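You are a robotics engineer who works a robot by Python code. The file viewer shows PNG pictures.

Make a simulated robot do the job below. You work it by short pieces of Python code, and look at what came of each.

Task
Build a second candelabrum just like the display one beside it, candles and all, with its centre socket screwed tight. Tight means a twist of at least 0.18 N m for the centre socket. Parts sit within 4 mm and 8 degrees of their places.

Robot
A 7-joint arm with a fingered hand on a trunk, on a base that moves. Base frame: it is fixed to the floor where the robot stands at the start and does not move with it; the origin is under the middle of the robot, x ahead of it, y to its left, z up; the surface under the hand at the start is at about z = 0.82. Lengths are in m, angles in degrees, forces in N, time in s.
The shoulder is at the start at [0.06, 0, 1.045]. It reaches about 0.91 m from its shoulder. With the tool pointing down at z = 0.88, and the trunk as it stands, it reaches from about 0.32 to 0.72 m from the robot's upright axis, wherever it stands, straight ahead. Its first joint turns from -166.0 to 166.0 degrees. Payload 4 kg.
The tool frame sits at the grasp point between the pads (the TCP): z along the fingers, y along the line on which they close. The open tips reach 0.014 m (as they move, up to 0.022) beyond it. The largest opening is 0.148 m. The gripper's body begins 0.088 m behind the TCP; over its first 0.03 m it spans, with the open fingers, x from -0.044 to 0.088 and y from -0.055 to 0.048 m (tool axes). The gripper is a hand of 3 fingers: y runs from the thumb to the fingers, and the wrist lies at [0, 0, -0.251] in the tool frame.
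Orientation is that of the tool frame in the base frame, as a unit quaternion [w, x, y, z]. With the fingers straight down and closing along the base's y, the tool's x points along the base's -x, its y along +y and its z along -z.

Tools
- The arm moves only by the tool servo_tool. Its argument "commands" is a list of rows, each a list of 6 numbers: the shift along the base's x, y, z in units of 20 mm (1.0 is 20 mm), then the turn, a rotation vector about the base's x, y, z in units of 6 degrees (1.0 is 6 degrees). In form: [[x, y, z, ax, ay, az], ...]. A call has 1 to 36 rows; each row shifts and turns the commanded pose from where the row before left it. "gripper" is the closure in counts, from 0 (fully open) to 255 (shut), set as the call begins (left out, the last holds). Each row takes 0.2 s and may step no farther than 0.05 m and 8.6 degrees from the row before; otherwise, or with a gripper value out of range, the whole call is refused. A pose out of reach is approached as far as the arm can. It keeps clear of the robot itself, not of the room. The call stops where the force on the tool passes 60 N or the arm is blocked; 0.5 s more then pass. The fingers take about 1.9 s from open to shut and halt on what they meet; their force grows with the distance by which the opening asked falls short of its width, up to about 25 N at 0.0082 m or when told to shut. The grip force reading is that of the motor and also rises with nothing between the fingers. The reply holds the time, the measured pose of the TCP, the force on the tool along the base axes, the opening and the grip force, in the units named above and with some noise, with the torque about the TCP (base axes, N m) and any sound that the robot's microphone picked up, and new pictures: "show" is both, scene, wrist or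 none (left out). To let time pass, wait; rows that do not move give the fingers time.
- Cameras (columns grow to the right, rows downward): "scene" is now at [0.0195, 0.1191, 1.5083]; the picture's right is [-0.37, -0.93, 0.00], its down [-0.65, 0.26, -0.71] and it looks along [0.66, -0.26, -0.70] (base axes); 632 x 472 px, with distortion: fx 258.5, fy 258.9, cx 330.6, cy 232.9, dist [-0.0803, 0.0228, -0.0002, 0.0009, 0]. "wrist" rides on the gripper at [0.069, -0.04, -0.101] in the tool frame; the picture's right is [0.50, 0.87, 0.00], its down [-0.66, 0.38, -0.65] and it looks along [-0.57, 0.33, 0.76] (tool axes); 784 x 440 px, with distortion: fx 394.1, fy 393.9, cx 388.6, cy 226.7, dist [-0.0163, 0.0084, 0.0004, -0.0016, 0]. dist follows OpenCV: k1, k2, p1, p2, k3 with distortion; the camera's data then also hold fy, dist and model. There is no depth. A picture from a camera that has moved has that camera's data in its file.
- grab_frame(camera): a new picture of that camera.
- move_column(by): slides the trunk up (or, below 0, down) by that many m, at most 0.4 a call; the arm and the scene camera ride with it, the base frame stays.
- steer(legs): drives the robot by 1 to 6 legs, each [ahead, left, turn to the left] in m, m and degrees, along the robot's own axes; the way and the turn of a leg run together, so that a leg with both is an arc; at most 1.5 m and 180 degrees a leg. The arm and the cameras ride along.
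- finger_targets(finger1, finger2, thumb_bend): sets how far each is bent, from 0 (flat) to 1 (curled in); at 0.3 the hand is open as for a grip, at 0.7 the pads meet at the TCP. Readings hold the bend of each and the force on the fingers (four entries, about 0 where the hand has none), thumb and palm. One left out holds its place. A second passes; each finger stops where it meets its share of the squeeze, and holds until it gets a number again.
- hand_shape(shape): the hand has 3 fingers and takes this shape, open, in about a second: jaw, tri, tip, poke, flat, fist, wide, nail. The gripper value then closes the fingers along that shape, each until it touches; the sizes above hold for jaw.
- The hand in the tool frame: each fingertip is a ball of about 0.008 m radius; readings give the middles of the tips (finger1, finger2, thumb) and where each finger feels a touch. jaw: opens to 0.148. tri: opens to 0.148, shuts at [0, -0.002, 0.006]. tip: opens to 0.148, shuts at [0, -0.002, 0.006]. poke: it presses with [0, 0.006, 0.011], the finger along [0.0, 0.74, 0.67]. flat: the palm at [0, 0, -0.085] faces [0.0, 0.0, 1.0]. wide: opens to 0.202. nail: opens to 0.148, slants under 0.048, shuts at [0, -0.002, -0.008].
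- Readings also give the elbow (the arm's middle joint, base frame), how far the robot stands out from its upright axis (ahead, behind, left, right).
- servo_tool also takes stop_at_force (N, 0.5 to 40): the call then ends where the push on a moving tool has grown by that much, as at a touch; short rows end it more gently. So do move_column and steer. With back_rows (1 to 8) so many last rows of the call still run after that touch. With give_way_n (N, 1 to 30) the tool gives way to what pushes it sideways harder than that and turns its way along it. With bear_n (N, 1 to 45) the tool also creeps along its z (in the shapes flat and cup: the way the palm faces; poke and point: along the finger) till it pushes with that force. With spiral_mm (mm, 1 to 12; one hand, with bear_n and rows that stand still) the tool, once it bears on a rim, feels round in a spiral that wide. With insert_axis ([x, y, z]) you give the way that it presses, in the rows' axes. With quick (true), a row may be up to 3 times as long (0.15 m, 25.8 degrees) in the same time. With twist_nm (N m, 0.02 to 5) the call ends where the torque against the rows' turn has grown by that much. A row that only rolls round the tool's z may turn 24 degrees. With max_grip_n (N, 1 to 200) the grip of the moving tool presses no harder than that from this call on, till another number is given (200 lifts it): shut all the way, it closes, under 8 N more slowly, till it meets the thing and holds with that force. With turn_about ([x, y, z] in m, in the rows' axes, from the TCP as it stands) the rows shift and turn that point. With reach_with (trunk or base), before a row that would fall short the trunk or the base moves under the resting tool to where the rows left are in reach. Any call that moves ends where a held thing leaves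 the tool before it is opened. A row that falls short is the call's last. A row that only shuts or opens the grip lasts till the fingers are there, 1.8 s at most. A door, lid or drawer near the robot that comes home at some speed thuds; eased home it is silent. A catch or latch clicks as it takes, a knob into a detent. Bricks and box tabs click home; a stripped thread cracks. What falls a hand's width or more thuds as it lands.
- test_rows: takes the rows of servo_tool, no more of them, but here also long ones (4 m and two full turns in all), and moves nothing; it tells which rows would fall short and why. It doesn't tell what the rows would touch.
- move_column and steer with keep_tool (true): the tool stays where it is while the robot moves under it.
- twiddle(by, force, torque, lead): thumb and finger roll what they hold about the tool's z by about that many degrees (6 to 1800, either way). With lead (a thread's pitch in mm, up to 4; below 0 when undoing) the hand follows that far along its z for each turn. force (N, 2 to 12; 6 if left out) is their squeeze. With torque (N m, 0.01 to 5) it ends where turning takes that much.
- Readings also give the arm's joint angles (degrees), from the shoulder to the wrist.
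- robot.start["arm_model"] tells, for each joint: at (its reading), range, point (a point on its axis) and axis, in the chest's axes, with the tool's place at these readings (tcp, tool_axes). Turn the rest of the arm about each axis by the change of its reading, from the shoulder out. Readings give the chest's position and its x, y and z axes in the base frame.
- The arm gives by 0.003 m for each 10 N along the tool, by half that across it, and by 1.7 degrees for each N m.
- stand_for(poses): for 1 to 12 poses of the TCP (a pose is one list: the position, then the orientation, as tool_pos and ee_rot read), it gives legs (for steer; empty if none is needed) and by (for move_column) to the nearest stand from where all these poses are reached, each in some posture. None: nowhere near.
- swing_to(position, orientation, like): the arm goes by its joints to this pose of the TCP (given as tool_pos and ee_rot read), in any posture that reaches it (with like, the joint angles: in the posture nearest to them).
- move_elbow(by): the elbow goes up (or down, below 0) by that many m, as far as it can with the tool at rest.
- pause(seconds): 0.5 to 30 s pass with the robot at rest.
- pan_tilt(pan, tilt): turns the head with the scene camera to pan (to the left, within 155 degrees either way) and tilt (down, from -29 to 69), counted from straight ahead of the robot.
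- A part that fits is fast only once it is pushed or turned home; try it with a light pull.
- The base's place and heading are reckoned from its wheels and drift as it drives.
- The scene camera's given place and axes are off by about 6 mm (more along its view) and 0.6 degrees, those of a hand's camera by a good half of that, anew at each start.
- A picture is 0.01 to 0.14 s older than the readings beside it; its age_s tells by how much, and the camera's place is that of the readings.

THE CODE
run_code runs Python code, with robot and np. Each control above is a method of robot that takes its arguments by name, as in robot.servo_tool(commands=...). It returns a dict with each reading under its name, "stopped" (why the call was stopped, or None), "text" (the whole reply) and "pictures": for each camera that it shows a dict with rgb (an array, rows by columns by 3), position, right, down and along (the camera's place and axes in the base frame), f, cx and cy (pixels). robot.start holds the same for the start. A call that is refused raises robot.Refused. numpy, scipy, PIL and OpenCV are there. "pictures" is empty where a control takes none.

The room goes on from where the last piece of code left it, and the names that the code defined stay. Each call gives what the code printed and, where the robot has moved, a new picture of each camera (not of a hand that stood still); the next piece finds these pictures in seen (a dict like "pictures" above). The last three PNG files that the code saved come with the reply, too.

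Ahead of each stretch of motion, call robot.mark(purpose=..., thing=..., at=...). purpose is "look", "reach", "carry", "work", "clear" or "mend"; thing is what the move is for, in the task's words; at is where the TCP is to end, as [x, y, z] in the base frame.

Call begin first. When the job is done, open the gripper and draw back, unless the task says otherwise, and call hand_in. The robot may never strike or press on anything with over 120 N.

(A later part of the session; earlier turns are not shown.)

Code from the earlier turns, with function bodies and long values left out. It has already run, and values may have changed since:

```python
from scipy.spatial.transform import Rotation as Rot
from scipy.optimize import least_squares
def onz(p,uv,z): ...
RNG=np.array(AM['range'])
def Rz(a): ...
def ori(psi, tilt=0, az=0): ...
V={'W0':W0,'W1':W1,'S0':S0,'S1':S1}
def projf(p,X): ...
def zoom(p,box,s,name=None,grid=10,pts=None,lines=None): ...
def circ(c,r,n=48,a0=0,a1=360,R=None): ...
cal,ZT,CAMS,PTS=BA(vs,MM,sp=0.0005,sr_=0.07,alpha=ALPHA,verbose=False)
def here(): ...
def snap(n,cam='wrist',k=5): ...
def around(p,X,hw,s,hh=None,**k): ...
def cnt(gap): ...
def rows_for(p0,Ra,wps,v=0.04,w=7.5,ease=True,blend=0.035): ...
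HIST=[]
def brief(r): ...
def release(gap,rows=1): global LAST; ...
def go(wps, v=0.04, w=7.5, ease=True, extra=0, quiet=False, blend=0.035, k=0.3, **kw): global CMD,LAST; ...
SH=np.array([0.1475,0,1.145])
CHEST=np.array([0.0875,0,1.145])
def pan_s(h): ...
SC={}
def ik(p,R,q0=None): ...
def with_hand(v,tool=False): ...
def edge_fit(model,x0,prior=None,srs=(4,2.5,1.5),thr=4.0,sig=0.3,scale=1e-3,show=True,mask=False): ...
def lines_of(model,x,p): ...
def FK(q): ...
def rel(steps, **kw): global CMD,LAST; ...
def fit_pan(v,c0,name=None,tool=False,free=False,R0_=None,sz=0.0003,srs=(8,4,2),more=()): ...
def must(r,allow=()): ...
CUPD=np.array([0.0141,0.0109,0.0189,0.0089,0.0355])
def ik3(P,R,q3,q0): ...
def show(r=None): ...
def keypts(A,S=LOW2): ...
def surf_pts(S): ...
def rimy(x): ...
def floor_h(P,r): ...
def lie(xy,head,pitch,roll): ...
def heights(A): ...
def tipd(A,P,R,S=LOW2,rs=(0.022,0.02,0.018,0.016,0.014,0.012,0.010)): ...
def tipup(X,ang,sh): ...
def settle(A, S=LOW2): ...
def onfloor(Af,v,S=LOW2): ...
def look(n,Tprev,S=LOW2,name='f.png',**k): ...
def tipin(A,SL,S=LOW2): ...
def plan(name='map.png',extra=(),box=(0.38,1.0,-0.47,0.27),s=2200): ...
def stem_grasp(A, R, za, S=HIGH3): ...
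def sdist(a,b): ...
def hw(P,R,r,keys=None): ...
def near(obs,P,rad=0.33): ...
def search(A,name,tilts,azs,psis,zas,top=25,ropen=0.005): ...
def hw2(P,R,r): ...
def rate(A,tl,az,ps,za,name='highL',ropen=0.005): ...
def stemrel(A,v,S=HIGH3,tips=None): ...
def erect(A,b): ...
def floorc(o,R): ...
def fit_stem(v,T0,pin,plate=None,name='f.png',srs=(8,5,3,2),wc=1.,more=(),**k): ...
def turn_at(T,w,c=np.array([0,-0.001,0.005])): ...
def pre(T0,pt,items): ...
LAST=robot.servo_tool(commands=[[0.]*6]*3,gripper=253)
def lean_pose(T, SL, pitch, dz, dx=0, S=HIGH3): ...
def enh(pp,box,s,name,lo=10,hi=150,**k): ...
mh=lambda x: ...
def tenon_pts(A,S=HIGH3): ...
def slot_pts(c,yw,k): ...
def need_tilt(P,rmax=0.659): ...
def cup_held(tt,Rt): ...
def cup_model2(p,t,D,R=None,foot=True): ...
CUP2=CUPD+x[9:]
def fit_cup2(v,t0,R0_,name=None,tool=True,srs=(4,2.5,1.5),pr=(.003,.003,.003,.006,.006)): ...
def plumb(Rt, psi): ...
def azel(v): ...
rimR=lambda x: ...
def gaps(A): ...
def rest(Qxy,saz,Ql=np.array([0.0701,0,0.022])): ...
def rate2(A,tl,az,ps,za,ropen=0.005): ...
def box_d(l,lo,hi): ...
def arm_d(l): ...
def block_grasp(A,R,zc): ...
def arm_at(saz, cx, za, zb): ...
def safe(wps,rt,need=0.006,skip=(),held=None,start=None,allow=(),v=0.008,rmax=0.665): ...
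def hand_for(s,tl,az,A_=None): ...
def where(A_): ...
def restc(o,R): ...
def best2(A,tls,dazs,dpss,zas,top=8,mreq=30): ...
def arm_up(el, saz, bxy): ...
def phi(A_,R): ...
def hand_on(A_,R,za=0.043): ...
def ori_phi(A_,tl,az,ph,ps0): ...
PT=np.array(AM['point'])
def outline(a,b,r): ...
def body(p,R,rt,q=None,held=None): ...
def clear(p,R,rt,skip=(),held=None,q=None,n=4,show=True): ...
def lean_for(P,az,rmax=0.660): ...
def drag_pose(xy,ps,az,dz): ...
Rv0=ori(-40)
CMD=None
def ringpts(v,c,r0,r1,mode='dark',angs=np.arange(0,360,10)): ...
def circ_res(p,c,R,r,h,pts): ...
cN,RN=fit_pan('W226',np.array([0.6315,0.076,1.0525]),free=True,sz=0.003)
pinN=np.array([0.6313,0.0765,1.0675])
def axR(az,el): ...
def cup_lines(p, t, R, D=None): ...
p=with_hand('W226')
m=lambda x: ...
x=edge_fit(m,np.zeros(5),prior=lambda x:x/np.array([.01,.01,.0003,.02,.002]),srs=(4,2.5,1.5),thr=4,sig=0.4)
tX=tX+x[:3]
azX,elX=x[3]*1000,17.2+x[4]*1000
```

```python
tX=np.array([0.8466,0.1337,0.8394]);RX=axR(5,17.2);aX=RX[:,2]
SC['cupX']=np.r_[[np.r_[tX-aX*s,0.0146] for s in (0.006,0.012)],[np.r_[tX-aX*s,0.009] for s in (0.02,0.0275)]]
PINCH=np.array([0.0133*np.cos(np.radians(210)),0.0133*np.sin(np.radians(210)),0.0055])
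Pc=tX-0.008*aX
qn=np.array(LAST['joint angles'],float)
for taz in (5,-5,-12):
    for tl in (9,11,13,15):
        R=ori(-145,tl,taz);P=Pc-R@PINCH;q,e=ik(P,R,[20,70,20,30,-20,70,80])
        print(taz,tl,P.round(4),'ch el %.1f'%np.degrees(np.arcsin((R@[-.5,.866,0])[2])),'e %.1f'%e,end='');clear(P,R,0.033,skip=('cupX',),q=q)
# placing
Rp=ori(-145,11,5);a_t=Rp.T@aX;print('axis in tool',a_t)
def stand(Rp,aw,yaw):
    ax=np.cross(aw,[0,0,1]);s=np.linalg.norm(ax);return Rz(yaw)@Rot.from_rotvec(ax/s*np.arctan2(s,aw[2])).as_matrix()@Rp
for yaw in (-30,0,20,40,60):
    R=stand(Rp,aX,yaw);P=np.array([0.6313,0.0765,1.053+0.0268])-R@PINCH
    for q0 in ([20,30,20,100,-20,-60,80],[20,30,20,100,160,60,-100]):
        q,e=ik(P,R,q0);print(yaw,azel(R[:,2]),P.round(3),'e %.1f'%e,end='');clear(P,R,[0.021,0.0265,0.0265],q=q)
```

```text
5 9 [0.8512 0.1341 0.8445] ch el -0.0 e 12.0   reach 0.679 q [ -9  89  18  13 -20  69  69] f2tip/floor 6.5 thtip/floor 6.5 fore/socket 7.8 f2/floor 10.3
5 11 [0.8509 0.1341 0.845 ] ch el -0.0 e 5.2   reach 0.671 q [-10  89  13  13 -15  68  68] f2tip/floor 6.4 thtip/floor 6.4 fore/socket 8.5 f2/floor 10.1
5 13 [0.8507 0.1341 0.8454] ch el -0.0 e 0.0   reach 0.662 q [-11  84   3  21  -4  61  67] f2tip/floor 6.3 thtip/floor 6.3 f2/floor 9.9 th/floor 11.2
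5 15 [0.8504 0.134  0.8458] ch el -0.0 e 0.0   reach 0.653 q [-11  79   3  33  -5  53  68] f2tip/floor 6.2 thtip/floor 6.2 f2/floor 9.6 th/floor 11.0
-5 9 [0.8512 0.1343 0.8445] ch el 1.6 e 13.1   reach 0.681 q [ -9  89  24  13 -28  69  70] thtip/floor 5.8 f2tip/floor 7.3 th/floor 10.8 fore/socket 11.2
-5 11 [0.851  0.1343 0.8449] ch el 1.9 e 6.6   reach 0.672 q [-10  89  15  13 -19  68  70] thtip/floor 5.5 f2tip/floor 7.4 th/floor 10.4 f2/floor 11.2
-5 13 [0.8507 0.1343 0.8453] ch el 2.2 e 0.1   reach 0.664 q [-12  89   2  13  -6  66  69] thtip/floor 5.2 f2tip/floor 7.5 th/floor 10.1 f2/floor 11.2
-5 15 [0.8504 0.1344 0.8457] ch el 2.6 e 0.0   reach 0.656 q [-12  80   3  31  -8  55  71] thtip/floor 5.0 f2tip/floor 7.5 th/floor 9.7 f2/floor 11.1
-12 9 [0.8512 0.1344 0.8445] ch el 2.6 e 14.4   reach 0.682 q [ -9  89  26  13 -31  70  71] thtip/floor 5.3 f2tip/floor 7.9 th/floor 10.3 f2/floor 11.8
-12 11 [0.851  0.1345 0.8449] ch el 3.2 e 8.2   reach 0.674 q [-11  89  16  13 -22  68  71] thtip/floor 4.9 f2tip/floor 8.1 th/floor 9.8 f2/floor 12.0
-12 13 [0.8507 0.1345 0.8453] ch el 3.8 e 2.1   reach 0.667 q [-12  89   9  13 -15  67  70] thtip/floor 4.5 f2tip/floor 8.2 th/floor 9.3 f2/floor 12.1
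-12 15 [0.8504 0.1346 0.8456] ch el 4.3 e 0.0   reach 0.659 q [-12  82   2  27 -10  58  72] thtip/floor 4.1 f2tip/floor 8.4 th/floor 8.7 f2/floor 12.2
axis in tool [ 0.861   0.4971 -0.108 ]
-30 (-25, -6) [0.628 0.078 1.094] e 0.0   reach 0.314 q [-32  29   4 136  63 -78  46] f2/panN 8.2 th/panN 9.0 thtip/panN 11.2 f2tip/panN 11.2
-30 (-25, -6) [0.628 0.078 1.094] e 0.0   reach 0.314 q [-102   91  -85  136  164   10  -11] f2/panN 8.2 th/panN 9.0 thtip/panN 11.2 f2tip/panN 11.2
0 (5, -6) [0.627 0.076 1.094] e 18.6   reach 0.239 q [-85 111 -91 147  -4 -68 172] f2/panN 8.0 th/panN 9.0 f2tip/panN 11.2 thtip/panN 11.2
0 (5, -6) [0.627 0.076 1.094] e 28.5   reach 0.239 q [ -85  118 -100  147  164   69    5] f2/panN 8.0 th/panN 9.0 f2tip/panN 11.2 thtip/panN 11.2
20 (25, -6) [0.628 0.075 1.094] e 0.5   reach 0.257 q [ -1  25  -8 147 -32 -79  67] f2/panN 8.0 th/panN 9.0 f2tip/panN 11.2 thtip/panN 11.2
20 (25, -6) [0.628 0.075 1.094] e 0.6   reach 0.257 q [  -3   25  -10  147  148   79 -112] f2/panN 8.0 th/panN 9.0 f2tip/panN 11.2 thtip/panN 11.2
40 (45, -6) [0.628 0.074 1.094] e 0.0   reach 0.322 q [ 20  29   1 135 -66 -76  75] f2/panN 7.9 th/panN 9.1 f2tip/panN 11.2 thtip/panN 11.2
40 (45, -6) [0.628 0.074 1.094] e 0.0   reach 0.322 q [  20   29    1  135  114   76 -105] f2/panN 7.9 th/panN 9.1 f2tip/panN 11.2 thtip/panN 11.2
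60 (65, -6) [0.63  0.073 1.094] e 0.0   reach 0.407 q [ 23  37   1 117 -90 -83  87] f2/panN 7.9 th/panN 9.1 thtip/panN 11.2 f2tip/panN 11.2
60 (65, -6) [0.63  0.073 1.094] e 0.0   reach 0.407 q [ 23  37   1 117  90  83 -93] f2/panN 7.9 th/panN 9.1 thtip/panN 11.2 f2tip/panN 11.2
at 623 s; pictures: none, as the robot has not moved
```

```python
Rp=ori(-145,14,5);Pg=Pc-Rp@PINCH;print(Pg)
def pathmin(wps,rt,start=None,skip=(),held=None,v=0.012,q=None,ignore=('floor',),ikn=6):
    p,R=start or CMD or here();rows=rows_for(p,R,wps,v,4,False,blend=safe.blend);worst=(9,);mx=0;q=np.array(LAST['joint angles'] if q is None else q,float)
    for i,r in enumerate(rows):
        p=p+np.array(r[:3])*0.02;R=Rot.from_rotvec(np.radians(np.array(r[3:])*6)).as_matrix()@R
        if i%ikn==0 or i==len(rows)-1: q,e=ik(p,R,q)
        mx=max(mx,np.linalg.norm(p-0.251*R[:,2]-SH))
        for d,a_,b in clear(p,R,rt,skip,held,q,show=False)[:12]:
            if b not in ignore and d<worst[0]: worst=(d,a_,b,i,p.round(3))
    return worst,mx
# best lateral place of the hand at each height
for z in (1.10,1.07,1.04,1.01,0.98,0.95,0.92,0.89):
    out=[]
    for x in (0.79,0.805,0.82,0.835,0.85):
        for y in (0.135,0.15,0.165,0.18,0.195):
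            P=np.array([x,y,z]);tl=max(14,lean_for(P,5,0.657));R=ori(-145,tl,5)
            d=[c for c in clear(P,R,0.033,skip=('cupX',),show=False) if c[2]!='floor'][0];out.append((round(d[0]*1e3,1),x,y,float(tl),d[1],d[2]))
    out.sort(reverse=True);print(z,out[:3])
q,e=ik(Pg,Rp,[20,70,20,30,-20,70,80]);clear(Pg,Rp,0.033,skip=('cupX',),q=q,n=12)
for q3 in (-30,-15,0,15,30):
    r_=ik3(Pg,Rp,q3,q);qq=r_[0] if isinstance(r_,tuple) else r_
    print(q3,np.round(qq),[(a,b,round(d*1e3,1)) for d,a,b in clear(Pg,Rp,0.033,skip=('cupX',),q=qq,show=False) if b!='floor'][:3])
```

```text
[0.8505 0.134  0.8456]
1.1 [(np.float64(72.8), 0.835, 0.195, 20.5, 'f2', 'panF'), (np.float64(72.4), 0.85, 0.195, 23.75, 'f2', 'panF'), (np.float64(70.4), 0.82, 0.195, 17.25, 'f2tip', 'cupL')]
1.07 [(np.float64(60.8), 0.835, 0.195, 18.75, 'f2', 'panF'), (np.float64(60.3), 0.85, 0.195, 22.0, 'f2', 'panF'), (np.float64(54.3), 0.82, 0.195, 15.5, 'f2', 'cupL')]
1.04 [(np.float64(52.7), 0.835, 0.195, 17.0, 'f2', 'panF'), (np.float64(50.3), 0.85, 0.195, 20.25, 'f2', 'panF'), (np.float64(42.3), 0.82, 0.195, 14.0, 'f2', 'panL')]
1.01 [(np.float64(48.7), 0.85, 0.195, 19.0, 'palm', 'cupL'), (np.float64(45.4), 0.835, 0.195, 15.75, 'th', 'panL'), (np.float64(35.9), 0.835, 0.18, 14.75, 'f2', 'panF')]
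0.98 [(np.float64(31.6), 0.85, 0.165, 16.25, 'f2', 'panF'), (np.float64(31.2), 0.85, 0.18, 17.25, 'palm', 'cupL'), (np.float64(28.4), 0.85, 0.195, 18.25, 'palm', 'cupL')]
0.95 [(np.float64(25.2), 0.85, 0.165, 15.5, 'palm', 'panL'), (np.float64(21.4), 0.85, 0.18, 16.5, 'palm', 'panL'), (np.float64(19.0), 0.85, 0.15, 14.75, 'palm', 'panF')]
0.92 [(np.float64(22.3), 0.85, 0.15, 14.5, 'palm', 'panL'), (np.float64(16.2), 0.85, 0.165, 15.25, 'palm', 'panL'), (np.float64(13.0), 0.85, 0.18, 16.25, 'palm', 'panL')]
0.89 [(np.float64(22.2), 0.85, 0.15, 14.5, 'palm', 'panL'), (np.float64(18.3), 0.835, 0.135, 14.0, 'palm', 'panL'), (np.float64(16.9), 0.85, 0.135, 14.0, 'wrist', 'panF')]
   reach 0.658 q [-11  81   3  28  -5  57  68] f2tip/floor 6.3 thtip/floor 6.3 f2/floor 9.7 th/floor 11.1 fore/socket 14.8 wrist/panF 16.8 f1tip/floor 18.3 f1/floor 23.4 fore/panF 24.3 palm/highL 27.1 f2/base 29.1 wrist/highL 30.8
-30 [-18.  83. -30.  28.  32.  59.  59.] [('wrist', 'panF', np.float64(16.8)), ('fore', 'socket', np.float64(19.6)), ('fore', 'panF', np.float64(24.3))]
-15 [-15.  81. -15.  28.  15.  57.  63.] [('wrist', 'panF', np.float64(16.8)), ('fore', 'socket', np.float64(17.8)), ('fore', 'panF', np.float64(24.3))]
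0 [-11.  81.  -0.  28.  -2.  57.  67.] [('fore', 'socket', np.float64(15.3)), ('wrist', 'panF', np.float64(16.8)), ('fore', 'panF', np.float64(24.3))]
15 [ -8.  81.  15.  28. -19.  57.  71.] [('fore', 'socket', np.float64(12.3)), ('wrist', 'panF', np.float64(16.8)), ('fore', 'panF', np.float64(24.3))]
30 [ -4.  83.  30.  28. -35.  59.  75.] [('fore', 'socket', np.float64(8.2)), ('wrist', 'panF', np.float64(16.8)), ('fore', 'panF', np.float64(24.3))]
at 623 s; pictures: none, as the robot has not moved
```

```python
for h in HIST[-150:]:
    r=h['r']
    if np.linalg.norm(h['p']-h['p0'])>0.08: print(r['time_s'],h['p'].round(3),azel(h['R'][:,2]),np.round(r['joint angles']).astype(int),r.get('elbow'))
```

```text
273.0 [ 0.744 -0.28   0.884] (10, -90) [ 26  78   3  27  -3  75 104] [0.4492, -0.1467, 1.1791]
282.2 [0.737 0.189 1.085] (-117, -90) [-16  54   6  38  -5  88 139] [0.4296, 0.0847, 1.3121]
288.4 [ 0.482 -0.067  0.892] (-158, -90) [ 14  27   4 130  -5  23  86] [0.3292, -0.0424, 1.427]
298.0 [0.735 0.188 1.043] (154, -90) [-15  54   6  47  -5  80 112] [0.4302, 0.0817, 1.3153]
306.2 [ 0.796 -0.148  0.91 ] (-11, -86) [ 16  71  11  36 -10  69  37] [0.4673, -0.0819, 1.2212]
316.3 [0.738 0.189 1.064] (-56, -90) [-13  54  13  43 -11  84  69] [0.4303, 0.077, 1.3167]
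325.6 [ 0.548 -0.301  0.887] (-110, -65) [ -2  52 -37 100   6  34 158] [0.4308, -0.0128, 1.3328]
336.3 [ 0.719 -0.008  1.01 ] (74, -69) [23 44 22 76  6 59 -3] [0.3921, -0.0927, 1.3642]
343.0 [ 0.706 -0.064  0.891] (171, -81) [  22   63   32   64  -29   69 -100] [0.4435, -0.1041, 1.2694]
428.0 [ 0.719 -0.001  1.011] (-7, -8) [ 24  50  32 131   8 -81   0] [0.41, -0.0969, 1.3364]
440.9 [ 0.817 -0.13   0.877] (0, -54) [ 32  60  28  83 -64  12  -9] [0.4174, -0.1476, 1.2874]
460.1 [0.805 0.054 1.071] (27, -83) [  6  62  38  31 -31  86  55] [0.4634, -0.0093, 1.2751]
474.6 [ 0.777 -0.194  0.888] (0, -89) [ 26  78  35  32 -35  75   8] [0.4575, -0.1278, 1.1863]
490.0 [0.815 0.056 1.089] (2, -82) [  1  63  30  24 -28  88  28] [0.4622, 0.0112, 1.2717]
496.7 [ 0.808 -0.287  0.892] (-23, -75) [ 32  77  31  34 -34  59   6] [0.4436, -0.1624, 1.1911]
502.9 [0.812 0.057 1.108] (3, -79) [  4  58  35  32 -31  84  10] [0.4491, -0.0006, 1.298]
511.7 [ 0.584 -0.264  0.888] (80, -90) [ 60  54  42  92 -44  52 -85] [0.3147, -0.2382, 1.3187]
526.9 [ 0.709 -0.056  1.064] (-35, -90) [ 33  50  52  68 -38  79 -82] [0.3908, -0.1232, 1.3454]
534.7 [ 0.845 -0.35   0.894] (-27, -59) [ 35  79  32  34 -41  42 -46] [0.4324, -0.1764, 1.1823]
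542.0 [ 0.712 -0.055  1.058] (-12, -75) [ 35  37  45  88 -37  54 -35] [0.3448, -0.1093, 1.3956]
549.1 [ 0.729 -0.396  0.885] (-68, -76) [ 39  77  27  33 -38  63 -44] [0.4176, -0.1963, 1.1871]
564.0 [ 0.759 -0.404  0.875] (20, -40) [ 65  91  62  39 -17  47 -11] [0.3223, -0.2887, 1.1263]
582.5 [0.626 0.078 1.064] (84, -86) [  39   47   74   93  -44   73 -123] [0.3656, -0.1323, 1.3665]
598.8 [ 0.866 -0.264  0.869] (-20, -64) [ 29  82  37  30 -44  48 -48] [0.4549, -0.1429, 1.1583]
604.1 [ 0.725 -0.303  0.842] (-11, -89) [ 38  80  37  36 -39  70 -64] [0.4253, -0.1903, 1.1716]
619.0 [0.631 0.075 1.111] (-159, -90) [ 24  32  48  85 -24  75 -23] [0.339, -0.0538, 1.4176]
at 623 s; pictures: none, as the robot has not moved
```

```python
S_=np.array([0.631,0.076,1.13]);qS=ik3(S_,Rv0,48,LAST['joint angles'])
E_=np.array([0.822,0.19,1.115]);RE=ori(-145,19.5,5);qE=ik3(E_,RE,-20,[-20,50,-20,30,10,80,70]);print(qS.round(),qE.round(),np.linalg.norm(E_-0.251*RE[:,2]-SH))
for t in np.linspace(0,1,9):
    q=qS+t*(qE-qS);P,R=FK(q);print(P.round(3),azel(R[:,2]),end='');clear(P,R,0.042,q=q,n=2)
Plook=Pg-0.040*Rp[:,2]+[0.004,0.008,0]
down=[(np.array([0.838,0.19,1.04]),ori(-145,18,5)),(np.array([0.85,0.166,0.965]),ori(-145,16.5,5)),(np.array([0.848,0.149,0.915]),ori(-145,14.5,5)),(Plook,Rp)]
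def simpath(wps,rt,start,q,skip=(),held=None,v=0.015,every=1,pr=True):
    # follows the rows with least-change joint steps, as the arm does
    p,R=start;q=np.array(q,float);out=[]
    for i,r in enumerate(rows_for(p,R,wps,v,4,False,blend=safe.blend)):
        p=p+np.array(r[:3])*0.02;R=Rot.from_rotvec(np.radians(np.array(r[3:])*6)).as_matrix()@R;q0=q.copy()
        s=least_squares(lambda q:np.r_[(FK(q)[0]-p)*1e3,Rot.from_matrix(FK(q)[1]@R.T).as_rotvec()*300,(q-q0)*0.02],q0);q=s.x
        c=[c for c in clear(p,R,rt,skip,held,q,show=False) if c[2]!='floor'][:2];out.append((c[0][0],i))
        if pr and i%every==0: print(i,p.round(3),'r %.3f'%np.linalg.norm(p-0.251*R[:,2]-SH),q.round().astype(int),' '.join('%s/%s %.0f'%(a,b,d*1e3) for d,a,b in c))
    print('   min clear %.1f @%d'%(min(out)[0]*1e3,min(out)[1]),'end q',q.round());return q
simpath(down+[(Pg,Rp)],0.033,(E_,RE),qE,skip=('cupX',),every=2)
```

```text
[ 23.  31.  48.  83. -23.  77. -24.] [-23.  56. -20.  34.  14.  72.  67.] 0.6522143766056735
[0.631 0.076 1.13 ] (-129, -90)   reach 0.543 q [ 23  31  48  83 -23  77 -24] f2tip/socket 53.2 f2/socket 54.0
[0.658 0.079 1.119] (97, -87)   reach 0.563 q [ 18  34  40  77 -18  76 -13] f2tip/socket 31.0 f2/socket 33.6
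[0.685 0.083 1.108] (88, -85)   reach 0.581 q [ 12  37  31  71 -14  76  -1] f2tip/socket 15.8 f2/socket 19.8
[0.712 0.088 1.099] (75, -84)   reach 0.597 q [ 6 40 22 65 -9 75 10] f2tip/socket 6.8 f2/socket 11.9
[0.738 0.095 1.093] (58, -83)   reach 0.611 q [ 0 43 14 59 -4 74 22] f2tip/socket 10.5 f2/socket 14.2
[0.764 0.107 1.092] (38, -82)   reach 0.624 q [-6 46  6 53  0 74 33] f2tip/socket 23.6 f2/socket 24.0
[0.787 0.126 1.095] (22, -79)   reach 0.635 q [-12  49  -3  46   5  73  44] f2tip/panF 23.7 f2/panF 25.9
[0.807 0.153 1.103] (11, -75)   reach 0.645 q [-17  52 -12  40   9  73  56] f2tip/panF 40.1 f2/panF 40.2
[0.822 0.19  1.115] (5, -71)   reach 0.652 q [-23  56 -20  34  14  72  67] f2/panF 74.1 f2tip/panF 75.9
0 [0.825 0.19  1.101] r 0.652 [-23  57 -20  35  14  71  67] f2/panF 70 thtip/cupL 73
2 [0.831 0.19  1.072] r 0.652 [-23  59 -20  34  14  69  67] f2/panF 57 th/cupL 63
4 [0.837 0.188 1.043] r 0.653 [-22  62 -19  34  15  68  67] f2/panF 47 th/panL 56
6 [0.842 0.182 1.015] r 0.653 [-21  65 -19  34  15  66  66] f2/panF 36 th/panL 46
8 [0.846 0.173 0.987] r 0.653 [-20  67 -18  33  16  64  65] palm/cupL 34 th/panL 35
10 [0.849 0.164 0.959] r 0.654 [-19  70 -18  33  16  63  65] palm/cupL 27 palm/panL 30
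12 [0.849 0.154 0.931] r 0.654 [-18  72 -18  33  16  61  64] palm/panL 19 palm/panF 26
14 [0.847 0.146 0.903] r 0.653 [-17  74 -17  34  16  59  63] palm/panL 21 wrist/panF 28
16 [0.846 0.139 0.874] r 0.653 [-17  77 -17  34  17  57  62] wrist/panF 22 palm/highL 28
18 [0.851 0.134 0.846] r 0.658 [-15  82 -17  28  17  57  62] wrist/panF 17 fore/socket 18
   min clear 16.8 @18 end q [-15.  82. -17.  28.  17.  57.  62.]
at 623 s; pictures: none, as the robot has not moved
```

```python
S_=np.array([0.631,0.077,1.155]);qS=ik3(S_,Rv0,48,LAST['joint angles'])
E_=np.array([0.815,0.195,1.145]);RE=ori(-145,20.5,5);qE=ik3(E_,RE,-20,[-20,50,-20,30,10,80,70]);print(qE.round(),np.linalg.norm(E_-0.251*RE[:,2]-SH))
m_=min(clear(*FK(qS+t*(qE-qS)),0.042,q=qS+t*(qE-qS),show=False)[0][:3] for t in np.linspace(0,1,25));print(m_)
assert m_[0]>0.025
safe([(S_,Rv0)],0.042,need=0.005)
robot.mark(purpose='clear',thing='drip pan',at=[float(x) for x in S_])
must(go([(np.array([0.6312,0.0757,1.10]),Rv0),(S_,Rv0)],v=0.025,w=5))
snap('W227');cN,RN=fit_pan('W227',cN,free=True,sz=0.003)
robot.mark(purpose='mend',thing='fallen candle cup',at=[float(x) for x in Pg])
def quat(R): x,y,z,w=Rot.from_matrix(R).as_quat();return [float(w),float(x),float(y),float(z)]
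LAST=robot.swing_to(position=[float(x) for x in E_],orientation=quat(RE),like=[float(x) for x in qE]);brief(LAST);CMD=None;print(here()[0])
snap('W228')
```

```text
[-24.  53. -20.  33.  13.  74.  68.] 0.6532164290257194
(np.float64(0.03115474574545792), 'f2tip', 'socket')
   safe: n 12 reach 0.555 f2tip/panN 9.0@0 f1tip/panN 9.2@0 thtip/panN 11.0@0 f2/panN 14.1@0 f1/panN 14.2@0 th/panN 14.9@0 q6 77 q7 -40..-39
t 624.6 stop None F [0.5, 0.2, -0.2] T [0.01, -0.01, 0.01] gap 0.067 grip 0.1 ff [0.0, 0.0, 0.0, 0.0] q [23, 29, 49, 79, -22, 80, -24] ch 1.1448
   at [0.6306 0.0769 1.1551] err mm [-0.4 -0.1  0.1] deg [-0.19 -0.3   0.01]
   pan [0.6312 0.0759 1.052 ] shift [-0.7 -0.5 -1.1] tilt [-0.9  3.1] med 0.23
t 626.8 stop None F [-0.5, 0.2, -0.4] T [0.0, 0.0, 0.02] gap 0.067 grip 0.1 ff [0.0, 0.0, 0.0, 0.0] q [-23, 53, -19, 32, 12, 74, 68] ch 1.1444
[0.8147 0.1953 1.1447]
at 627 s; pictures: scene, wrist
```

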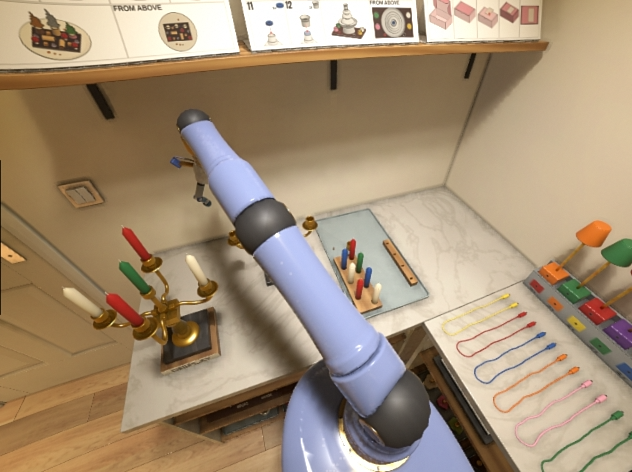

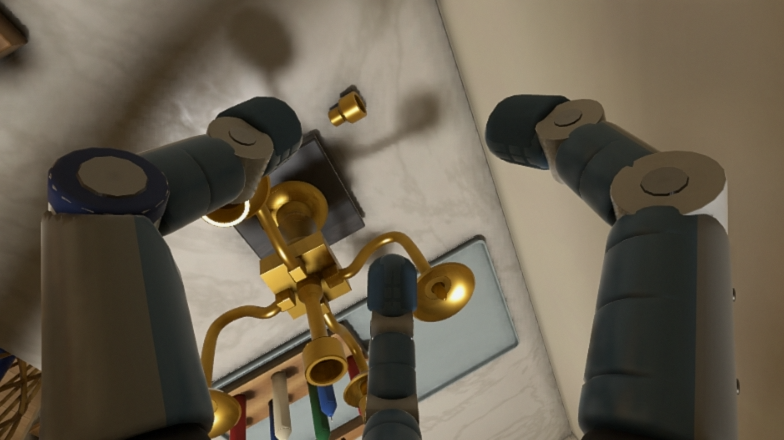

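```python
def fit_lying(v,t0,az0,el0,name=None,pz=0.0003,pel=0.002,srs=(5,3,1.5),hw=30,s=14):
    p=with_hand(v);m=lambda x:cup_lines(p,t0+x[:3],axR(az0+x[3]*1000,el0+x[4]*1000))
    x=edge_fit(m,np.zeros(5),prior=lambda x:x/np.array([.005,.005,pz,.01,pel]),srs=srs,thr=4,sig=0.4,show=False)
    t=t0+x[:3];az,el=az0+x[3]*1000,el0+x[4]*1000;print('   mouth',t,'az %.1f el %.1f med %.2f'%(az,el,edge_fit.med),'sd',(edge_fit.sd*1e3).round(2))
    if name: around(p,(t-0.015*axR(az,el)[:,2])[None],hw,s,lines=lines_of(m,x,p),name=name)
    return t,az,el
t2,az2,el2=fit_lying('W228',tX,5,17.2,'cupX228.png',pel=0.004)
p=CAMS['W228']
pts=np.concatenate([projf(p,SC[k][:,:3]) for k in ('panF','panL','cupL','highL','low2','low4','socket','highN','panR')])
zoom(p,(170,120,500,440),3,'model228.png',pts=pts)
```

```text
mouth [0.8496 0.1334 0.8393] az 0.3 el 7.1 med 0.45 sd [0.09 0.19 0.3  0.46 0.53]
at 627 s; pictures: cupX228.png, model228.png
```

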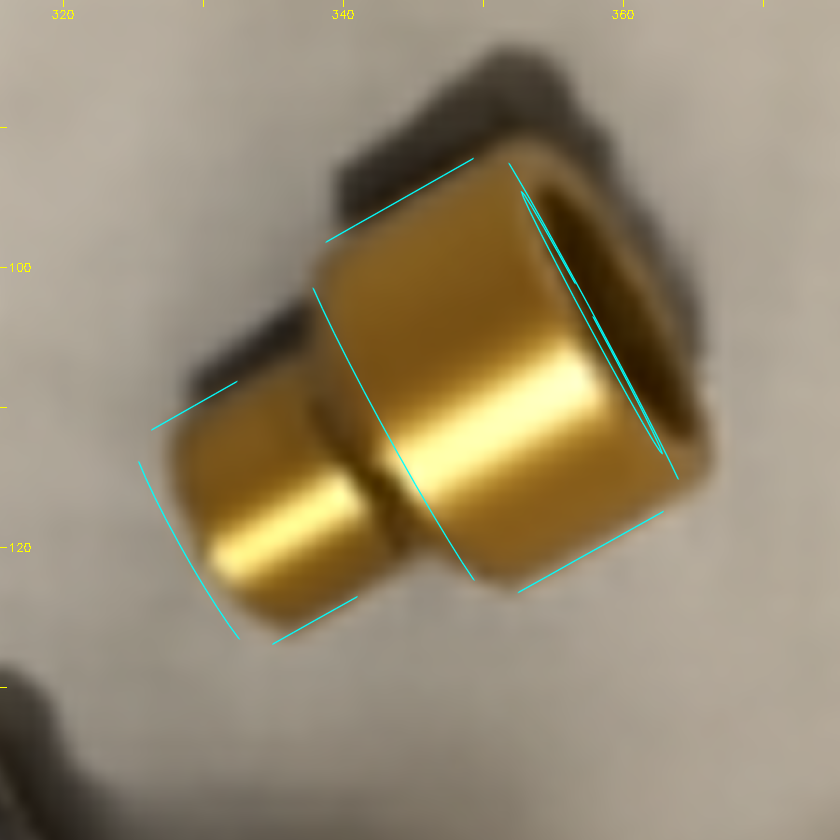

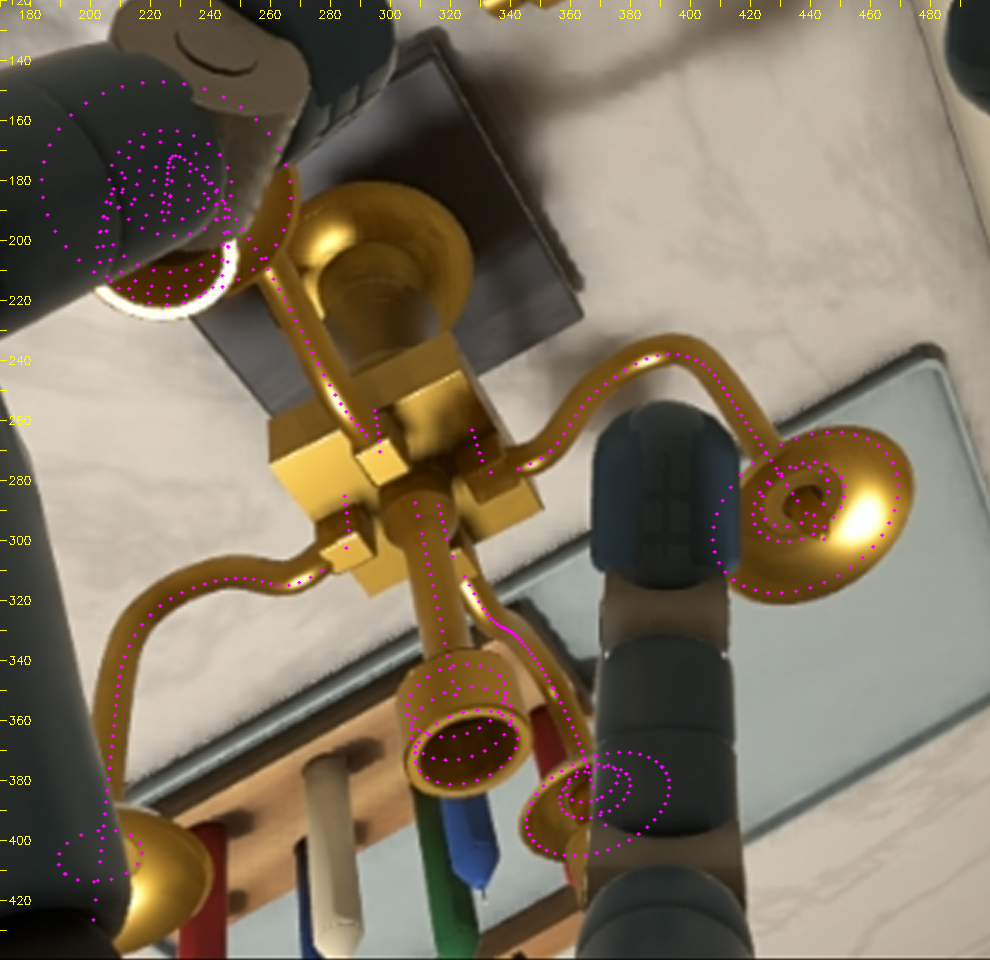

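```python
tX=np.array([0.8495,0.1335,0.8394]);RX=axR(3,17.2);aX=RX[:,2];Pc=tX-0.008*aX
Rp=ori(-147,14.5,4);Pg=Pc-Rp@PINCH
Plook=Pg-0.040*Rp[:,2]+[0.003,0.006,0];print(Pg,Plook)
down=[(np.array([0.838,0.19,1.04]),ori(-146,18.5,5)),(np.array([0.851,0.166,0.965]),ori(-147,17,5)),(np.array([0.849,0.148,0.915]),ori(-147,15,4)),(Plook,Rp)]
simpath(down+[(Pg,Rp)],0.033,here(),LAST['joint angles'],skip=('cupX',),every=3)
safe(down,0.035,need=0.014)
must(go(down,v=0.022,w=5,gripper=cnt(0.050),max_grip_n=200))
snap('W229');t2,az2,el2=fit_lying('W229',tX,3,17.2,'cupX229.png',pel=0.003,srs=(8,5,3,1.5),hw=75,s=6)
```

```text
[0.8534 0.1337 0.8457] [0.8464 0.139  0.8844]
0 [0.818 0.195 1.13 ] r 0.652 [-24  54 -19  35  13  73  69] wrist/shelf 85 fore/shelf 86
3 [0.828 0.192 1.087] r 0.650 [-23  57 -19  36  13  69  68] f2/panF 65 th/cupL 68
6 [0.837 0.188 1.044] r 0.651 [-22  61 -18  36  14  66  68] f2/panF 48 th/panL 56
9 [0.845 0.178 1.001] r 0.651 [-21  65 -18  35  14  63  67] f2/panF 36 palm/cupL 42
12 [0.85  0.164 0.959] r 0.652 [-19  69 -17  34  15  61  67] palm/cupL 27 palm/panL 30
15 [0.849 0.149 0.917] r 0.652 [-17  73 -17  34  15  59  65] palm/panL 21 palm/panF 26
18 [0.848 0.138 0.875] r 0.652 [-16  76 -16  34  16  56  64] wrist/panF 21 palm/highL 27
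   min clear 17.0 @20 end q [-15.  82. -16.  27.  16.  57.  65.]
   safe: n 34 reach 0.652 palm/panL 19.3@27 f2tip/cupX 21.5@33 wrist/panF 22.1@33 palm/panF 25.0@28 f2/highL 25.7@28 palm/cupL 26.9@23 q6 73 q7 70..73
t 630.1 stop None F [-0.3, 0.3, 0.3] T [0.0, 0.0, 0.02] gap 0.0498 grip 0.0 ff [0.0, 0.1, 0.0, 0.0] q [-16, 74, -15, 36, 14, 55, 64] ch 1.1444
   at [0.8469 0.139  0.8845] err mm [0.5 0.  0.1] deg [-0.17 -0.33  0.22]
   mouth [0.8515 0.1323 0.8391] az 4.0 el 18.2 med 0.17 sd [0.04 0.11 0.22 0.24 0.21]
at 630 s; pictures: scene, wrist, cupX229.png
```

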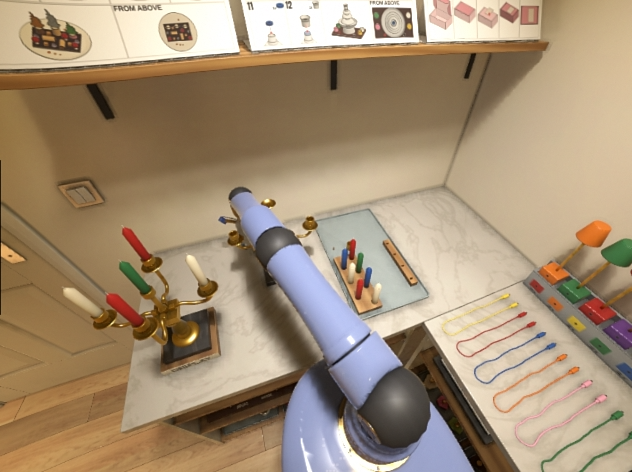

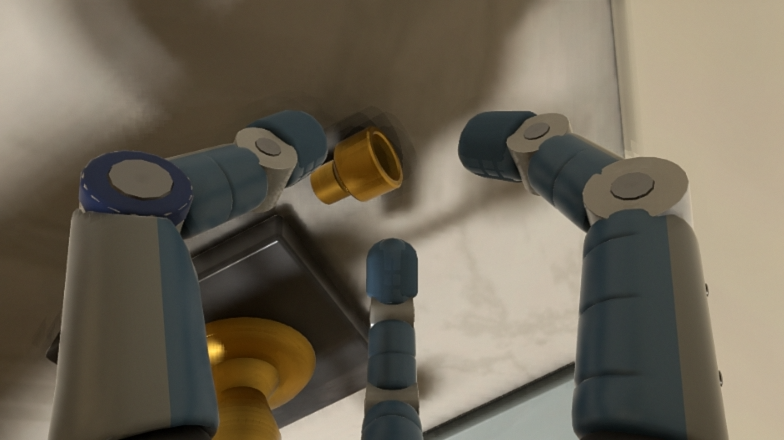

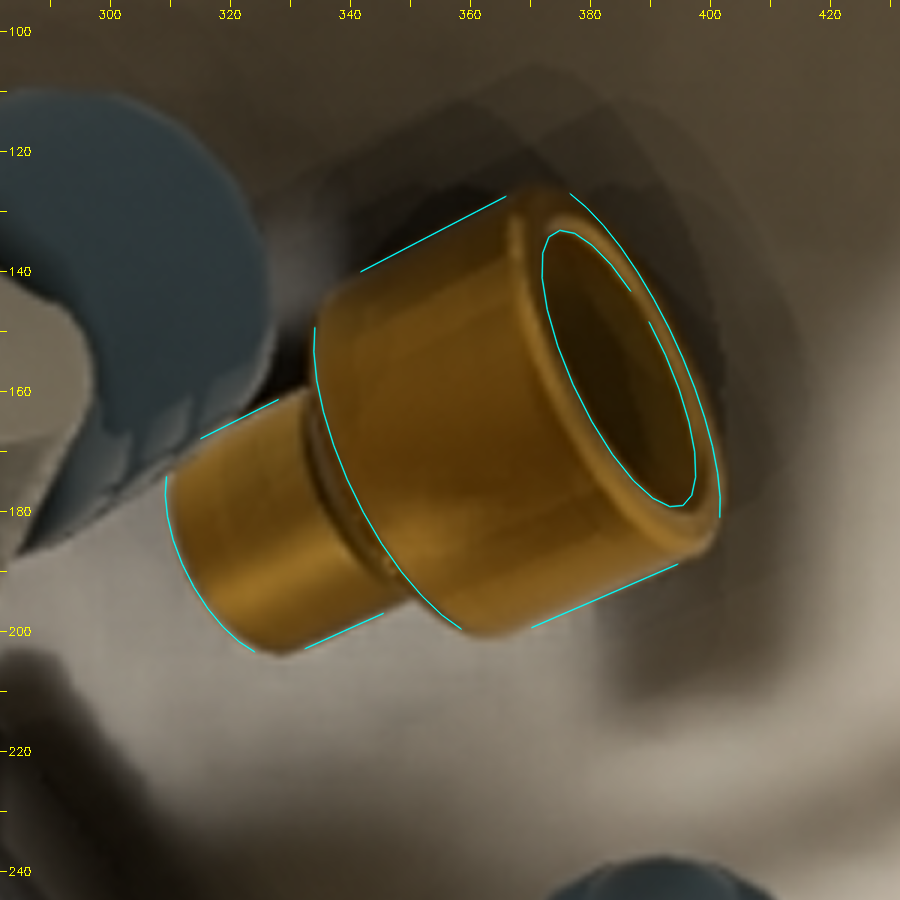

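```python
T_=np.array([h['r']['fingertips'] for h in HIST[-140:] if h['r'].get('fingertips')]);G_=np.array([h['r']['finger_gap'] for h in HIST[-140:] if h['r'].get('fingertips')])
for i,nm in enumerate(('f1','f2','th')):
    rr=np.linalg.norm(T_[:,i,:2],axis=1);print(nm,[(lo,int(k.sum()),round(T_[k,i,2].mean()*1e3,1)) for lo in range(16,36,3) for k in [(rr*1e3>=lo)&(rr*1e3<lo+3)] if k.sum()])
for h in HIST[-60:]:
    r=h['r']
    if 0.02<r['finger_gap']<0.03: print(r['time_s'],r['finger_gap'],r['finger forces'],(np.linalg.norm(np.array(r['fingertips'])[:,:2],axis=1)*1e3).round(1))
tX,RX=t2,axR(az2,el2);aX=RX[:,2];Pc=tX-0.008*aX
SC['cupX']=np.r_[[np.r_[tX-aX*s,0.0141] for s in (0.004,0.008,0.012)],[np.r_[tX-aX*s,0.009] for s in (0.02,0.0275)]]
PINCH=np.array([0.012*np.cos(np.radians(210)),0.012*np.sin(np.radians(210)),0.0036])
Rp=ori(-146,15,4);Pg=Pc-Rp@PINCH;print(Pg)
wps=[(Pg-0.015*Rp[:,2],Rp),(Pg,Rp)]
simpath(wps,0.033,here(),LAST['joint angles'],v=0.008)
safe(wps,0.033,need=0.004)
```

```text
f1 [(16, 8, np.float64(0.7)), (19, 21, np.float64(3.5)), (22, 10, np.float64(6.0)), (25, 9, np.float64(4.1)), (28, 4, np.float64(6.0)), (31, 23, np.float64(5.7)), (34, 1, np.float64(5.1))]
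f2 [(16, 8, np.float64(4.0)), (19, 22, np.float64(3.0)), (22, 9, np.float64(6.1)), (25, 8, np.float64(3.9)), (28, 8, np.float64(5.9)), (31, 19, np.float64(5.4)), (34, 1, np.float64(6.2))]
th [(16, 14, np.float64(2.0)), (19, 20, np.float64(5.8)), (22, 9, np.float64(2.5)), (25, 6, np.float64(5.7)), (28, 14, np.float64(5.5)), (31, 17, np.float64(5.6)), (34, 3, np.float64(2.9))]
537.9 0.0274 [5.3, 3.1, 0.1, 0.0, 5.9, 0.2] [21.  19.7 20.8]
539.1 0.0262 [5.3, 2.6, 0.1, 0.0, 6.0, 0.0] [20.  19.4 20.6]
542.0 0.0256 [5.2, 2.3, 0.0, 0.1, 6.0, 0.1] [20.  19.7 20.6]
543.5 0.0256 [5.0, 2.7, 0.0, 0.1, 6.1, 0.1] [20.  19.7 20.6]
561.4 0.0296 [0.1, 0.0, 0.1, 0.0, 0.0, 0.1] [22.3 21.9 22.8]
564.0 0.0214 [0.0, 0.1, 0.0, 0.0, 0.1, 0.0] [18.5 18.1 18.5]
565.3 0.0214 [0.0, 0.0, 0.0, 0.0, 0.0, 0.0] [18.5 18.1 18.5]
567.3 0.0214 [0.0, 0.0, 0.0, 0.0, 0.0, 0.2] [18.5 18.1 18.5]
[0.8546 0.1325 0.8432]
0 [0.848 0.137 0.878] r 0.650 [-16  75 -15  36  15  55  64] f2tip/cupX 17 wrist/panF 21
1 [0.849 0.136 0.871] r 0.651 [-16  76 -15  35  15  55  64] f2tip/cupX 13 thtip/cupX 18
2 [0.85  0.134 0.864] r 0.652 [-16  77 -15  35  15  55  63] f2tip/cupX 10 thtip/cupX 13
3 [0.851 0.133 0.857] r 0.653 [-16  78 -15  33  15  55  63] f2tip/cupX 8 thtip/cupX 8
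4 [0.853 0.132 0.85 ] r 0.655 [-15  80 -15  31  15  55  63] thtip/cupX 6 f2tip/cupX 6
5 [0.855 0.132 0.843] r 0.658 [-15  82 -15  28  15  56  64] thtip/cupX 6 f2tip/cupX 6
   min clear 5.6 @5 end q [-15.  82. -15.  28.  15.  56.  64.]
   safe: n 6 reach 0.658 f2tip/floor 3.6@5 thtip/floor 3.6@5 thtip/cupX 5.6@5 f2tip/cupX 5.6@5 th/cupX 6.8@5 f2/floor 7.1@5 q6 55 q7 68..68
Traceback (most recent call last):
  File "code394", line 14, in <module>
    safe(wps,0.033,need=0.004)
    ~~~~^^^^^^^^^^^^^^^^^^^^^^
  File "code329", line 14, in safe
    if bad or mx>rmax: raise Halt('too close: %s reach %.3f'%(bad[:3],mx))
                       ^^^^^^^^^^^^^^^^^^^^^^^^^^^^^^^^^^^^^^^^^^^^^^^^^^^
Halt: too close: [(('f2tip', 'floor'), np.float64(0.0036479589463450646)), (('thtip', 'floor'), np.float64(0.0036479589463450646))] reach 0.658
at 630 s; pictures: none, as the robot has not moved
```

```python
PINCH=np.array([0.012*np.cos(np.radians(210)),0.012*np.sin(np.radians(210)),0.0042])
Pg=Pc-Rp@PINCH;wps=[(Pg-0.015*Rp[:,2],Rp),(Pg,Rp)]
safe(wps,0.033,need=0.004,allow=('floor',))
must(go(wps,v=0.005,w=3,stop_at_force=3))
show()
snap('W230',k=8);t3,az3,el3=fit_lying('W230',tX,az2,el2,'cupX230.png',pel=0.002,srs=(5,3,1.5),hw=85,s=5)
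Tc,Rc=V['W230']['tcp'],V['W230']['R'];a3=axR(az3,el3)[:,2]
print('pinch pt in tool',(Rc.T@(t3-0.008*a3-Tc)*1e3).round(1),'wanted',(PINCH*1e3).round(1),'axis',(Rc.T@a3).round(3))
```

```text
safe: n 6 reach 0.657 f2tip/floor 4.2@5 thtip/floor 4.2@5 thtip/cupX 5.5@5 f2tip/cupX 5.5@5 th/cupX 6.9@5 f2/floor 7.6@5 q6 55 q7 68..68
t 632.4 stop None F [0.1, -0.8, -0.8] T [0.03, 0.0, 0.01] gap 0.0498 grip 0.0 ff [0.0, 0.1, 0.0, 0.0] q [-15, 81, -15, 28, 14, 55, 63] ch 1.1444
   at [0.8556 0.1331 0.8436] err mm [ 1.2  0.6 -0.2] deg [-0.24 -0.09  0.22]
t 632.4 None z 0.8441 F [0.1, -0.8, -0.8] gap 0.0498 grip 0.0 [0.0, 0.1, 0.0, 0.1, 0.0, 0.0] 
    tips [[28.6, 17.2, 6.3], [-28.3, 14.9, 5.7], [0.1, -32.9, 5.7]] 
    touch []
   mouth [0.8522 0.1325 0.8385] az 4.3 el 18.6 med 0.16 sd [0.04 0.09 0.14 0.14 0.16]
pinch pt in tool [-11.   -6.    4.5] wanted [-10.4  -6.    4.2] axis [ 0.865  0.498 -0.062]
at 632 s; pictures: scene, wrist, cupX230.png
```

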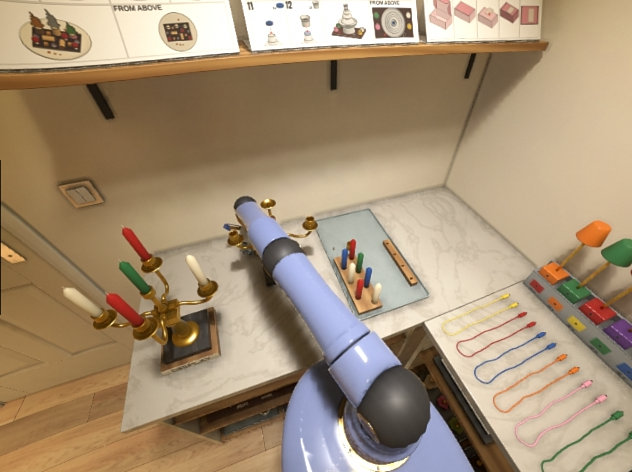

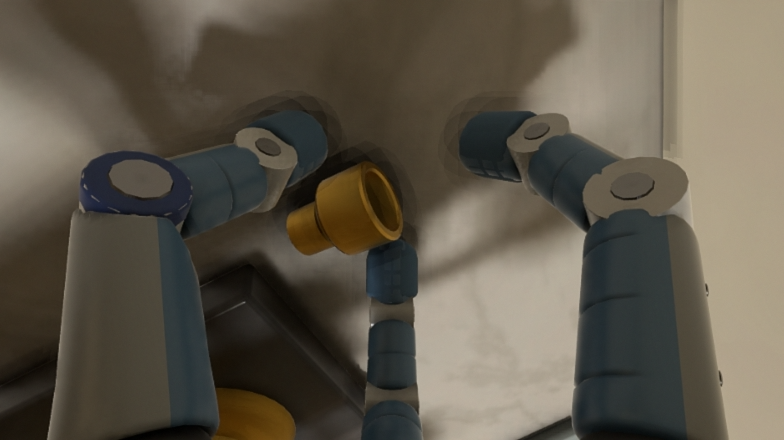

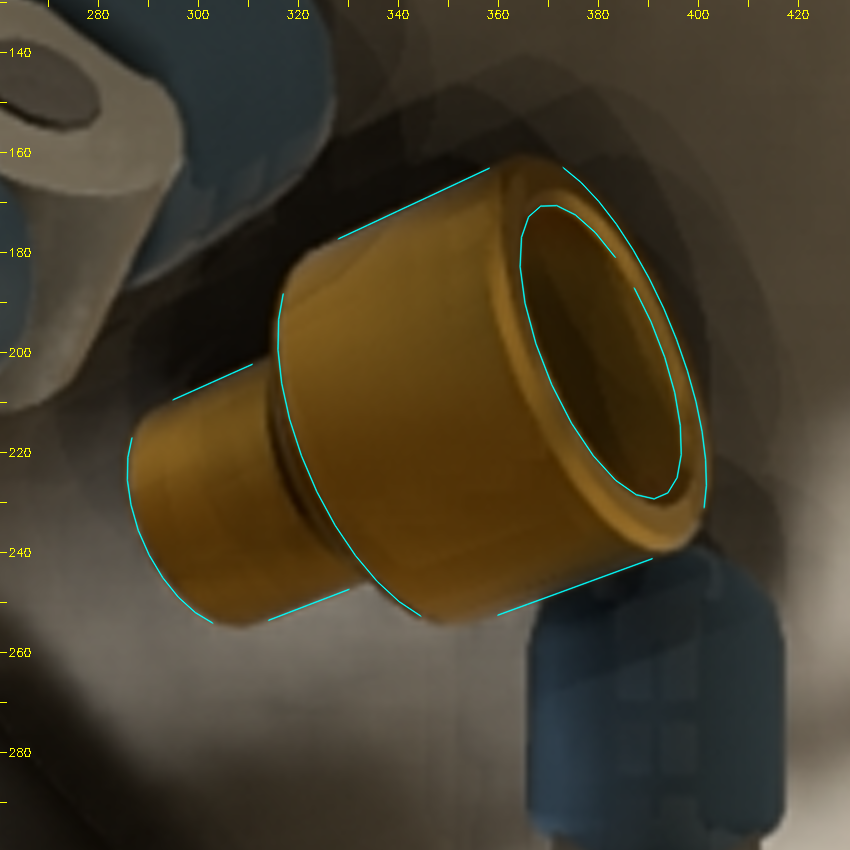

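```python
rel([([0,0,-0.0003],1),([0,0,0],6)],gripper=cnt(0.022),max_grip_n=5)
show()
CUP3=[0.0141,0.0108,0.0167,0.0087,0.0348]
def fit_cup3(v,t0,R0_,name=None,srs=(5,3,1.5),pr=(.003,.003,.003,.01,.01)):
    p=with_hand(v,True);Rf=lambda x:Rot.from_rotvec(R0_@np.r_[x[3:]*20,0]).as_matrix()@R0_
    m=lambda x:cup_lines(p,t0+x[:3],Rf(x),CUP3)
    x=edge_fit(m,np.zeros(5),prior=lambda x:x/np.array(pr),srs=srs,show=False,thr=4,sig=0.4);t=t0+x[:3];a=Rf(x)[:,2]
    print('   in tool: mouth',(t*1e3).round(1),'axis',a.round(3),'pinch',((t-0.008*a)*1e3).round(1),'med %.2f'%edge_fit.med,'world axis',azel(V[v]['R']@a))
    if name: around(p,(t-0.015*a)[None],85,5,lines=lines_of(m,x,p),name=name)
    return t,Rf(x)
tt,Rt=fit_cup3('W230',Rc.T@(t3-Tc),Rc.T@axR(az3,el3))
snap('W231',k=8);tt,Rt=fit_cup3('W231',tt,Rt,'cup231.png')
```

```text
t 634.6 stop None F [0.3, -0.6, 1.3] T [-0.02, 0.02, -0.03] gap 0.0289 grip 5.5 ff [0.1, 5.0, 4.8, 0.0] q [-14, 81, -15, 28, 14, 55, 63] ch 1.1444
   >> mean force: [0.13, -0.09, -0.01]
   >> touch: [-, [-0.0171, 0.0075, 0.005], [-0.0035, -0.0185, 0.0035]]
   at [0.8556 0.1331 0.8433] moved mm [ 0.   0.  -0.3] asked [ 0.   0.  -0.3]
t 634.6 None z 0.8438 F [0.3, -0.6, 1.3] gap 0.0289 grip 5.5 [0.1, 5.0, 0.0, 0.1, 4.8, 0.0] 
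    tips [[12.5, 6.6, 3.0], [-19.2, 12.5, 6.2], [-0.4, -22.8, 5.9]] 
    touch [None, [-17.1, 7.5, 5.0], [-3.5, -18.5, 3.5]]
   in tool: mouth [-2.  -2.8  1.2] axis [ 0.869  0.489 -0.081] pinch [-9.  -6.7  1.9] med 0.36 world axis (5, 20)
   in tool: mouth [-1.3 -2.2  1. ] axis [ 0.882  0.459 -0.11 ] pinch [-8.4 -5.9  1.8] med 0.24 world axis (7, 21)
at 635 s; pictures: scene, wrist, cup231.png
```

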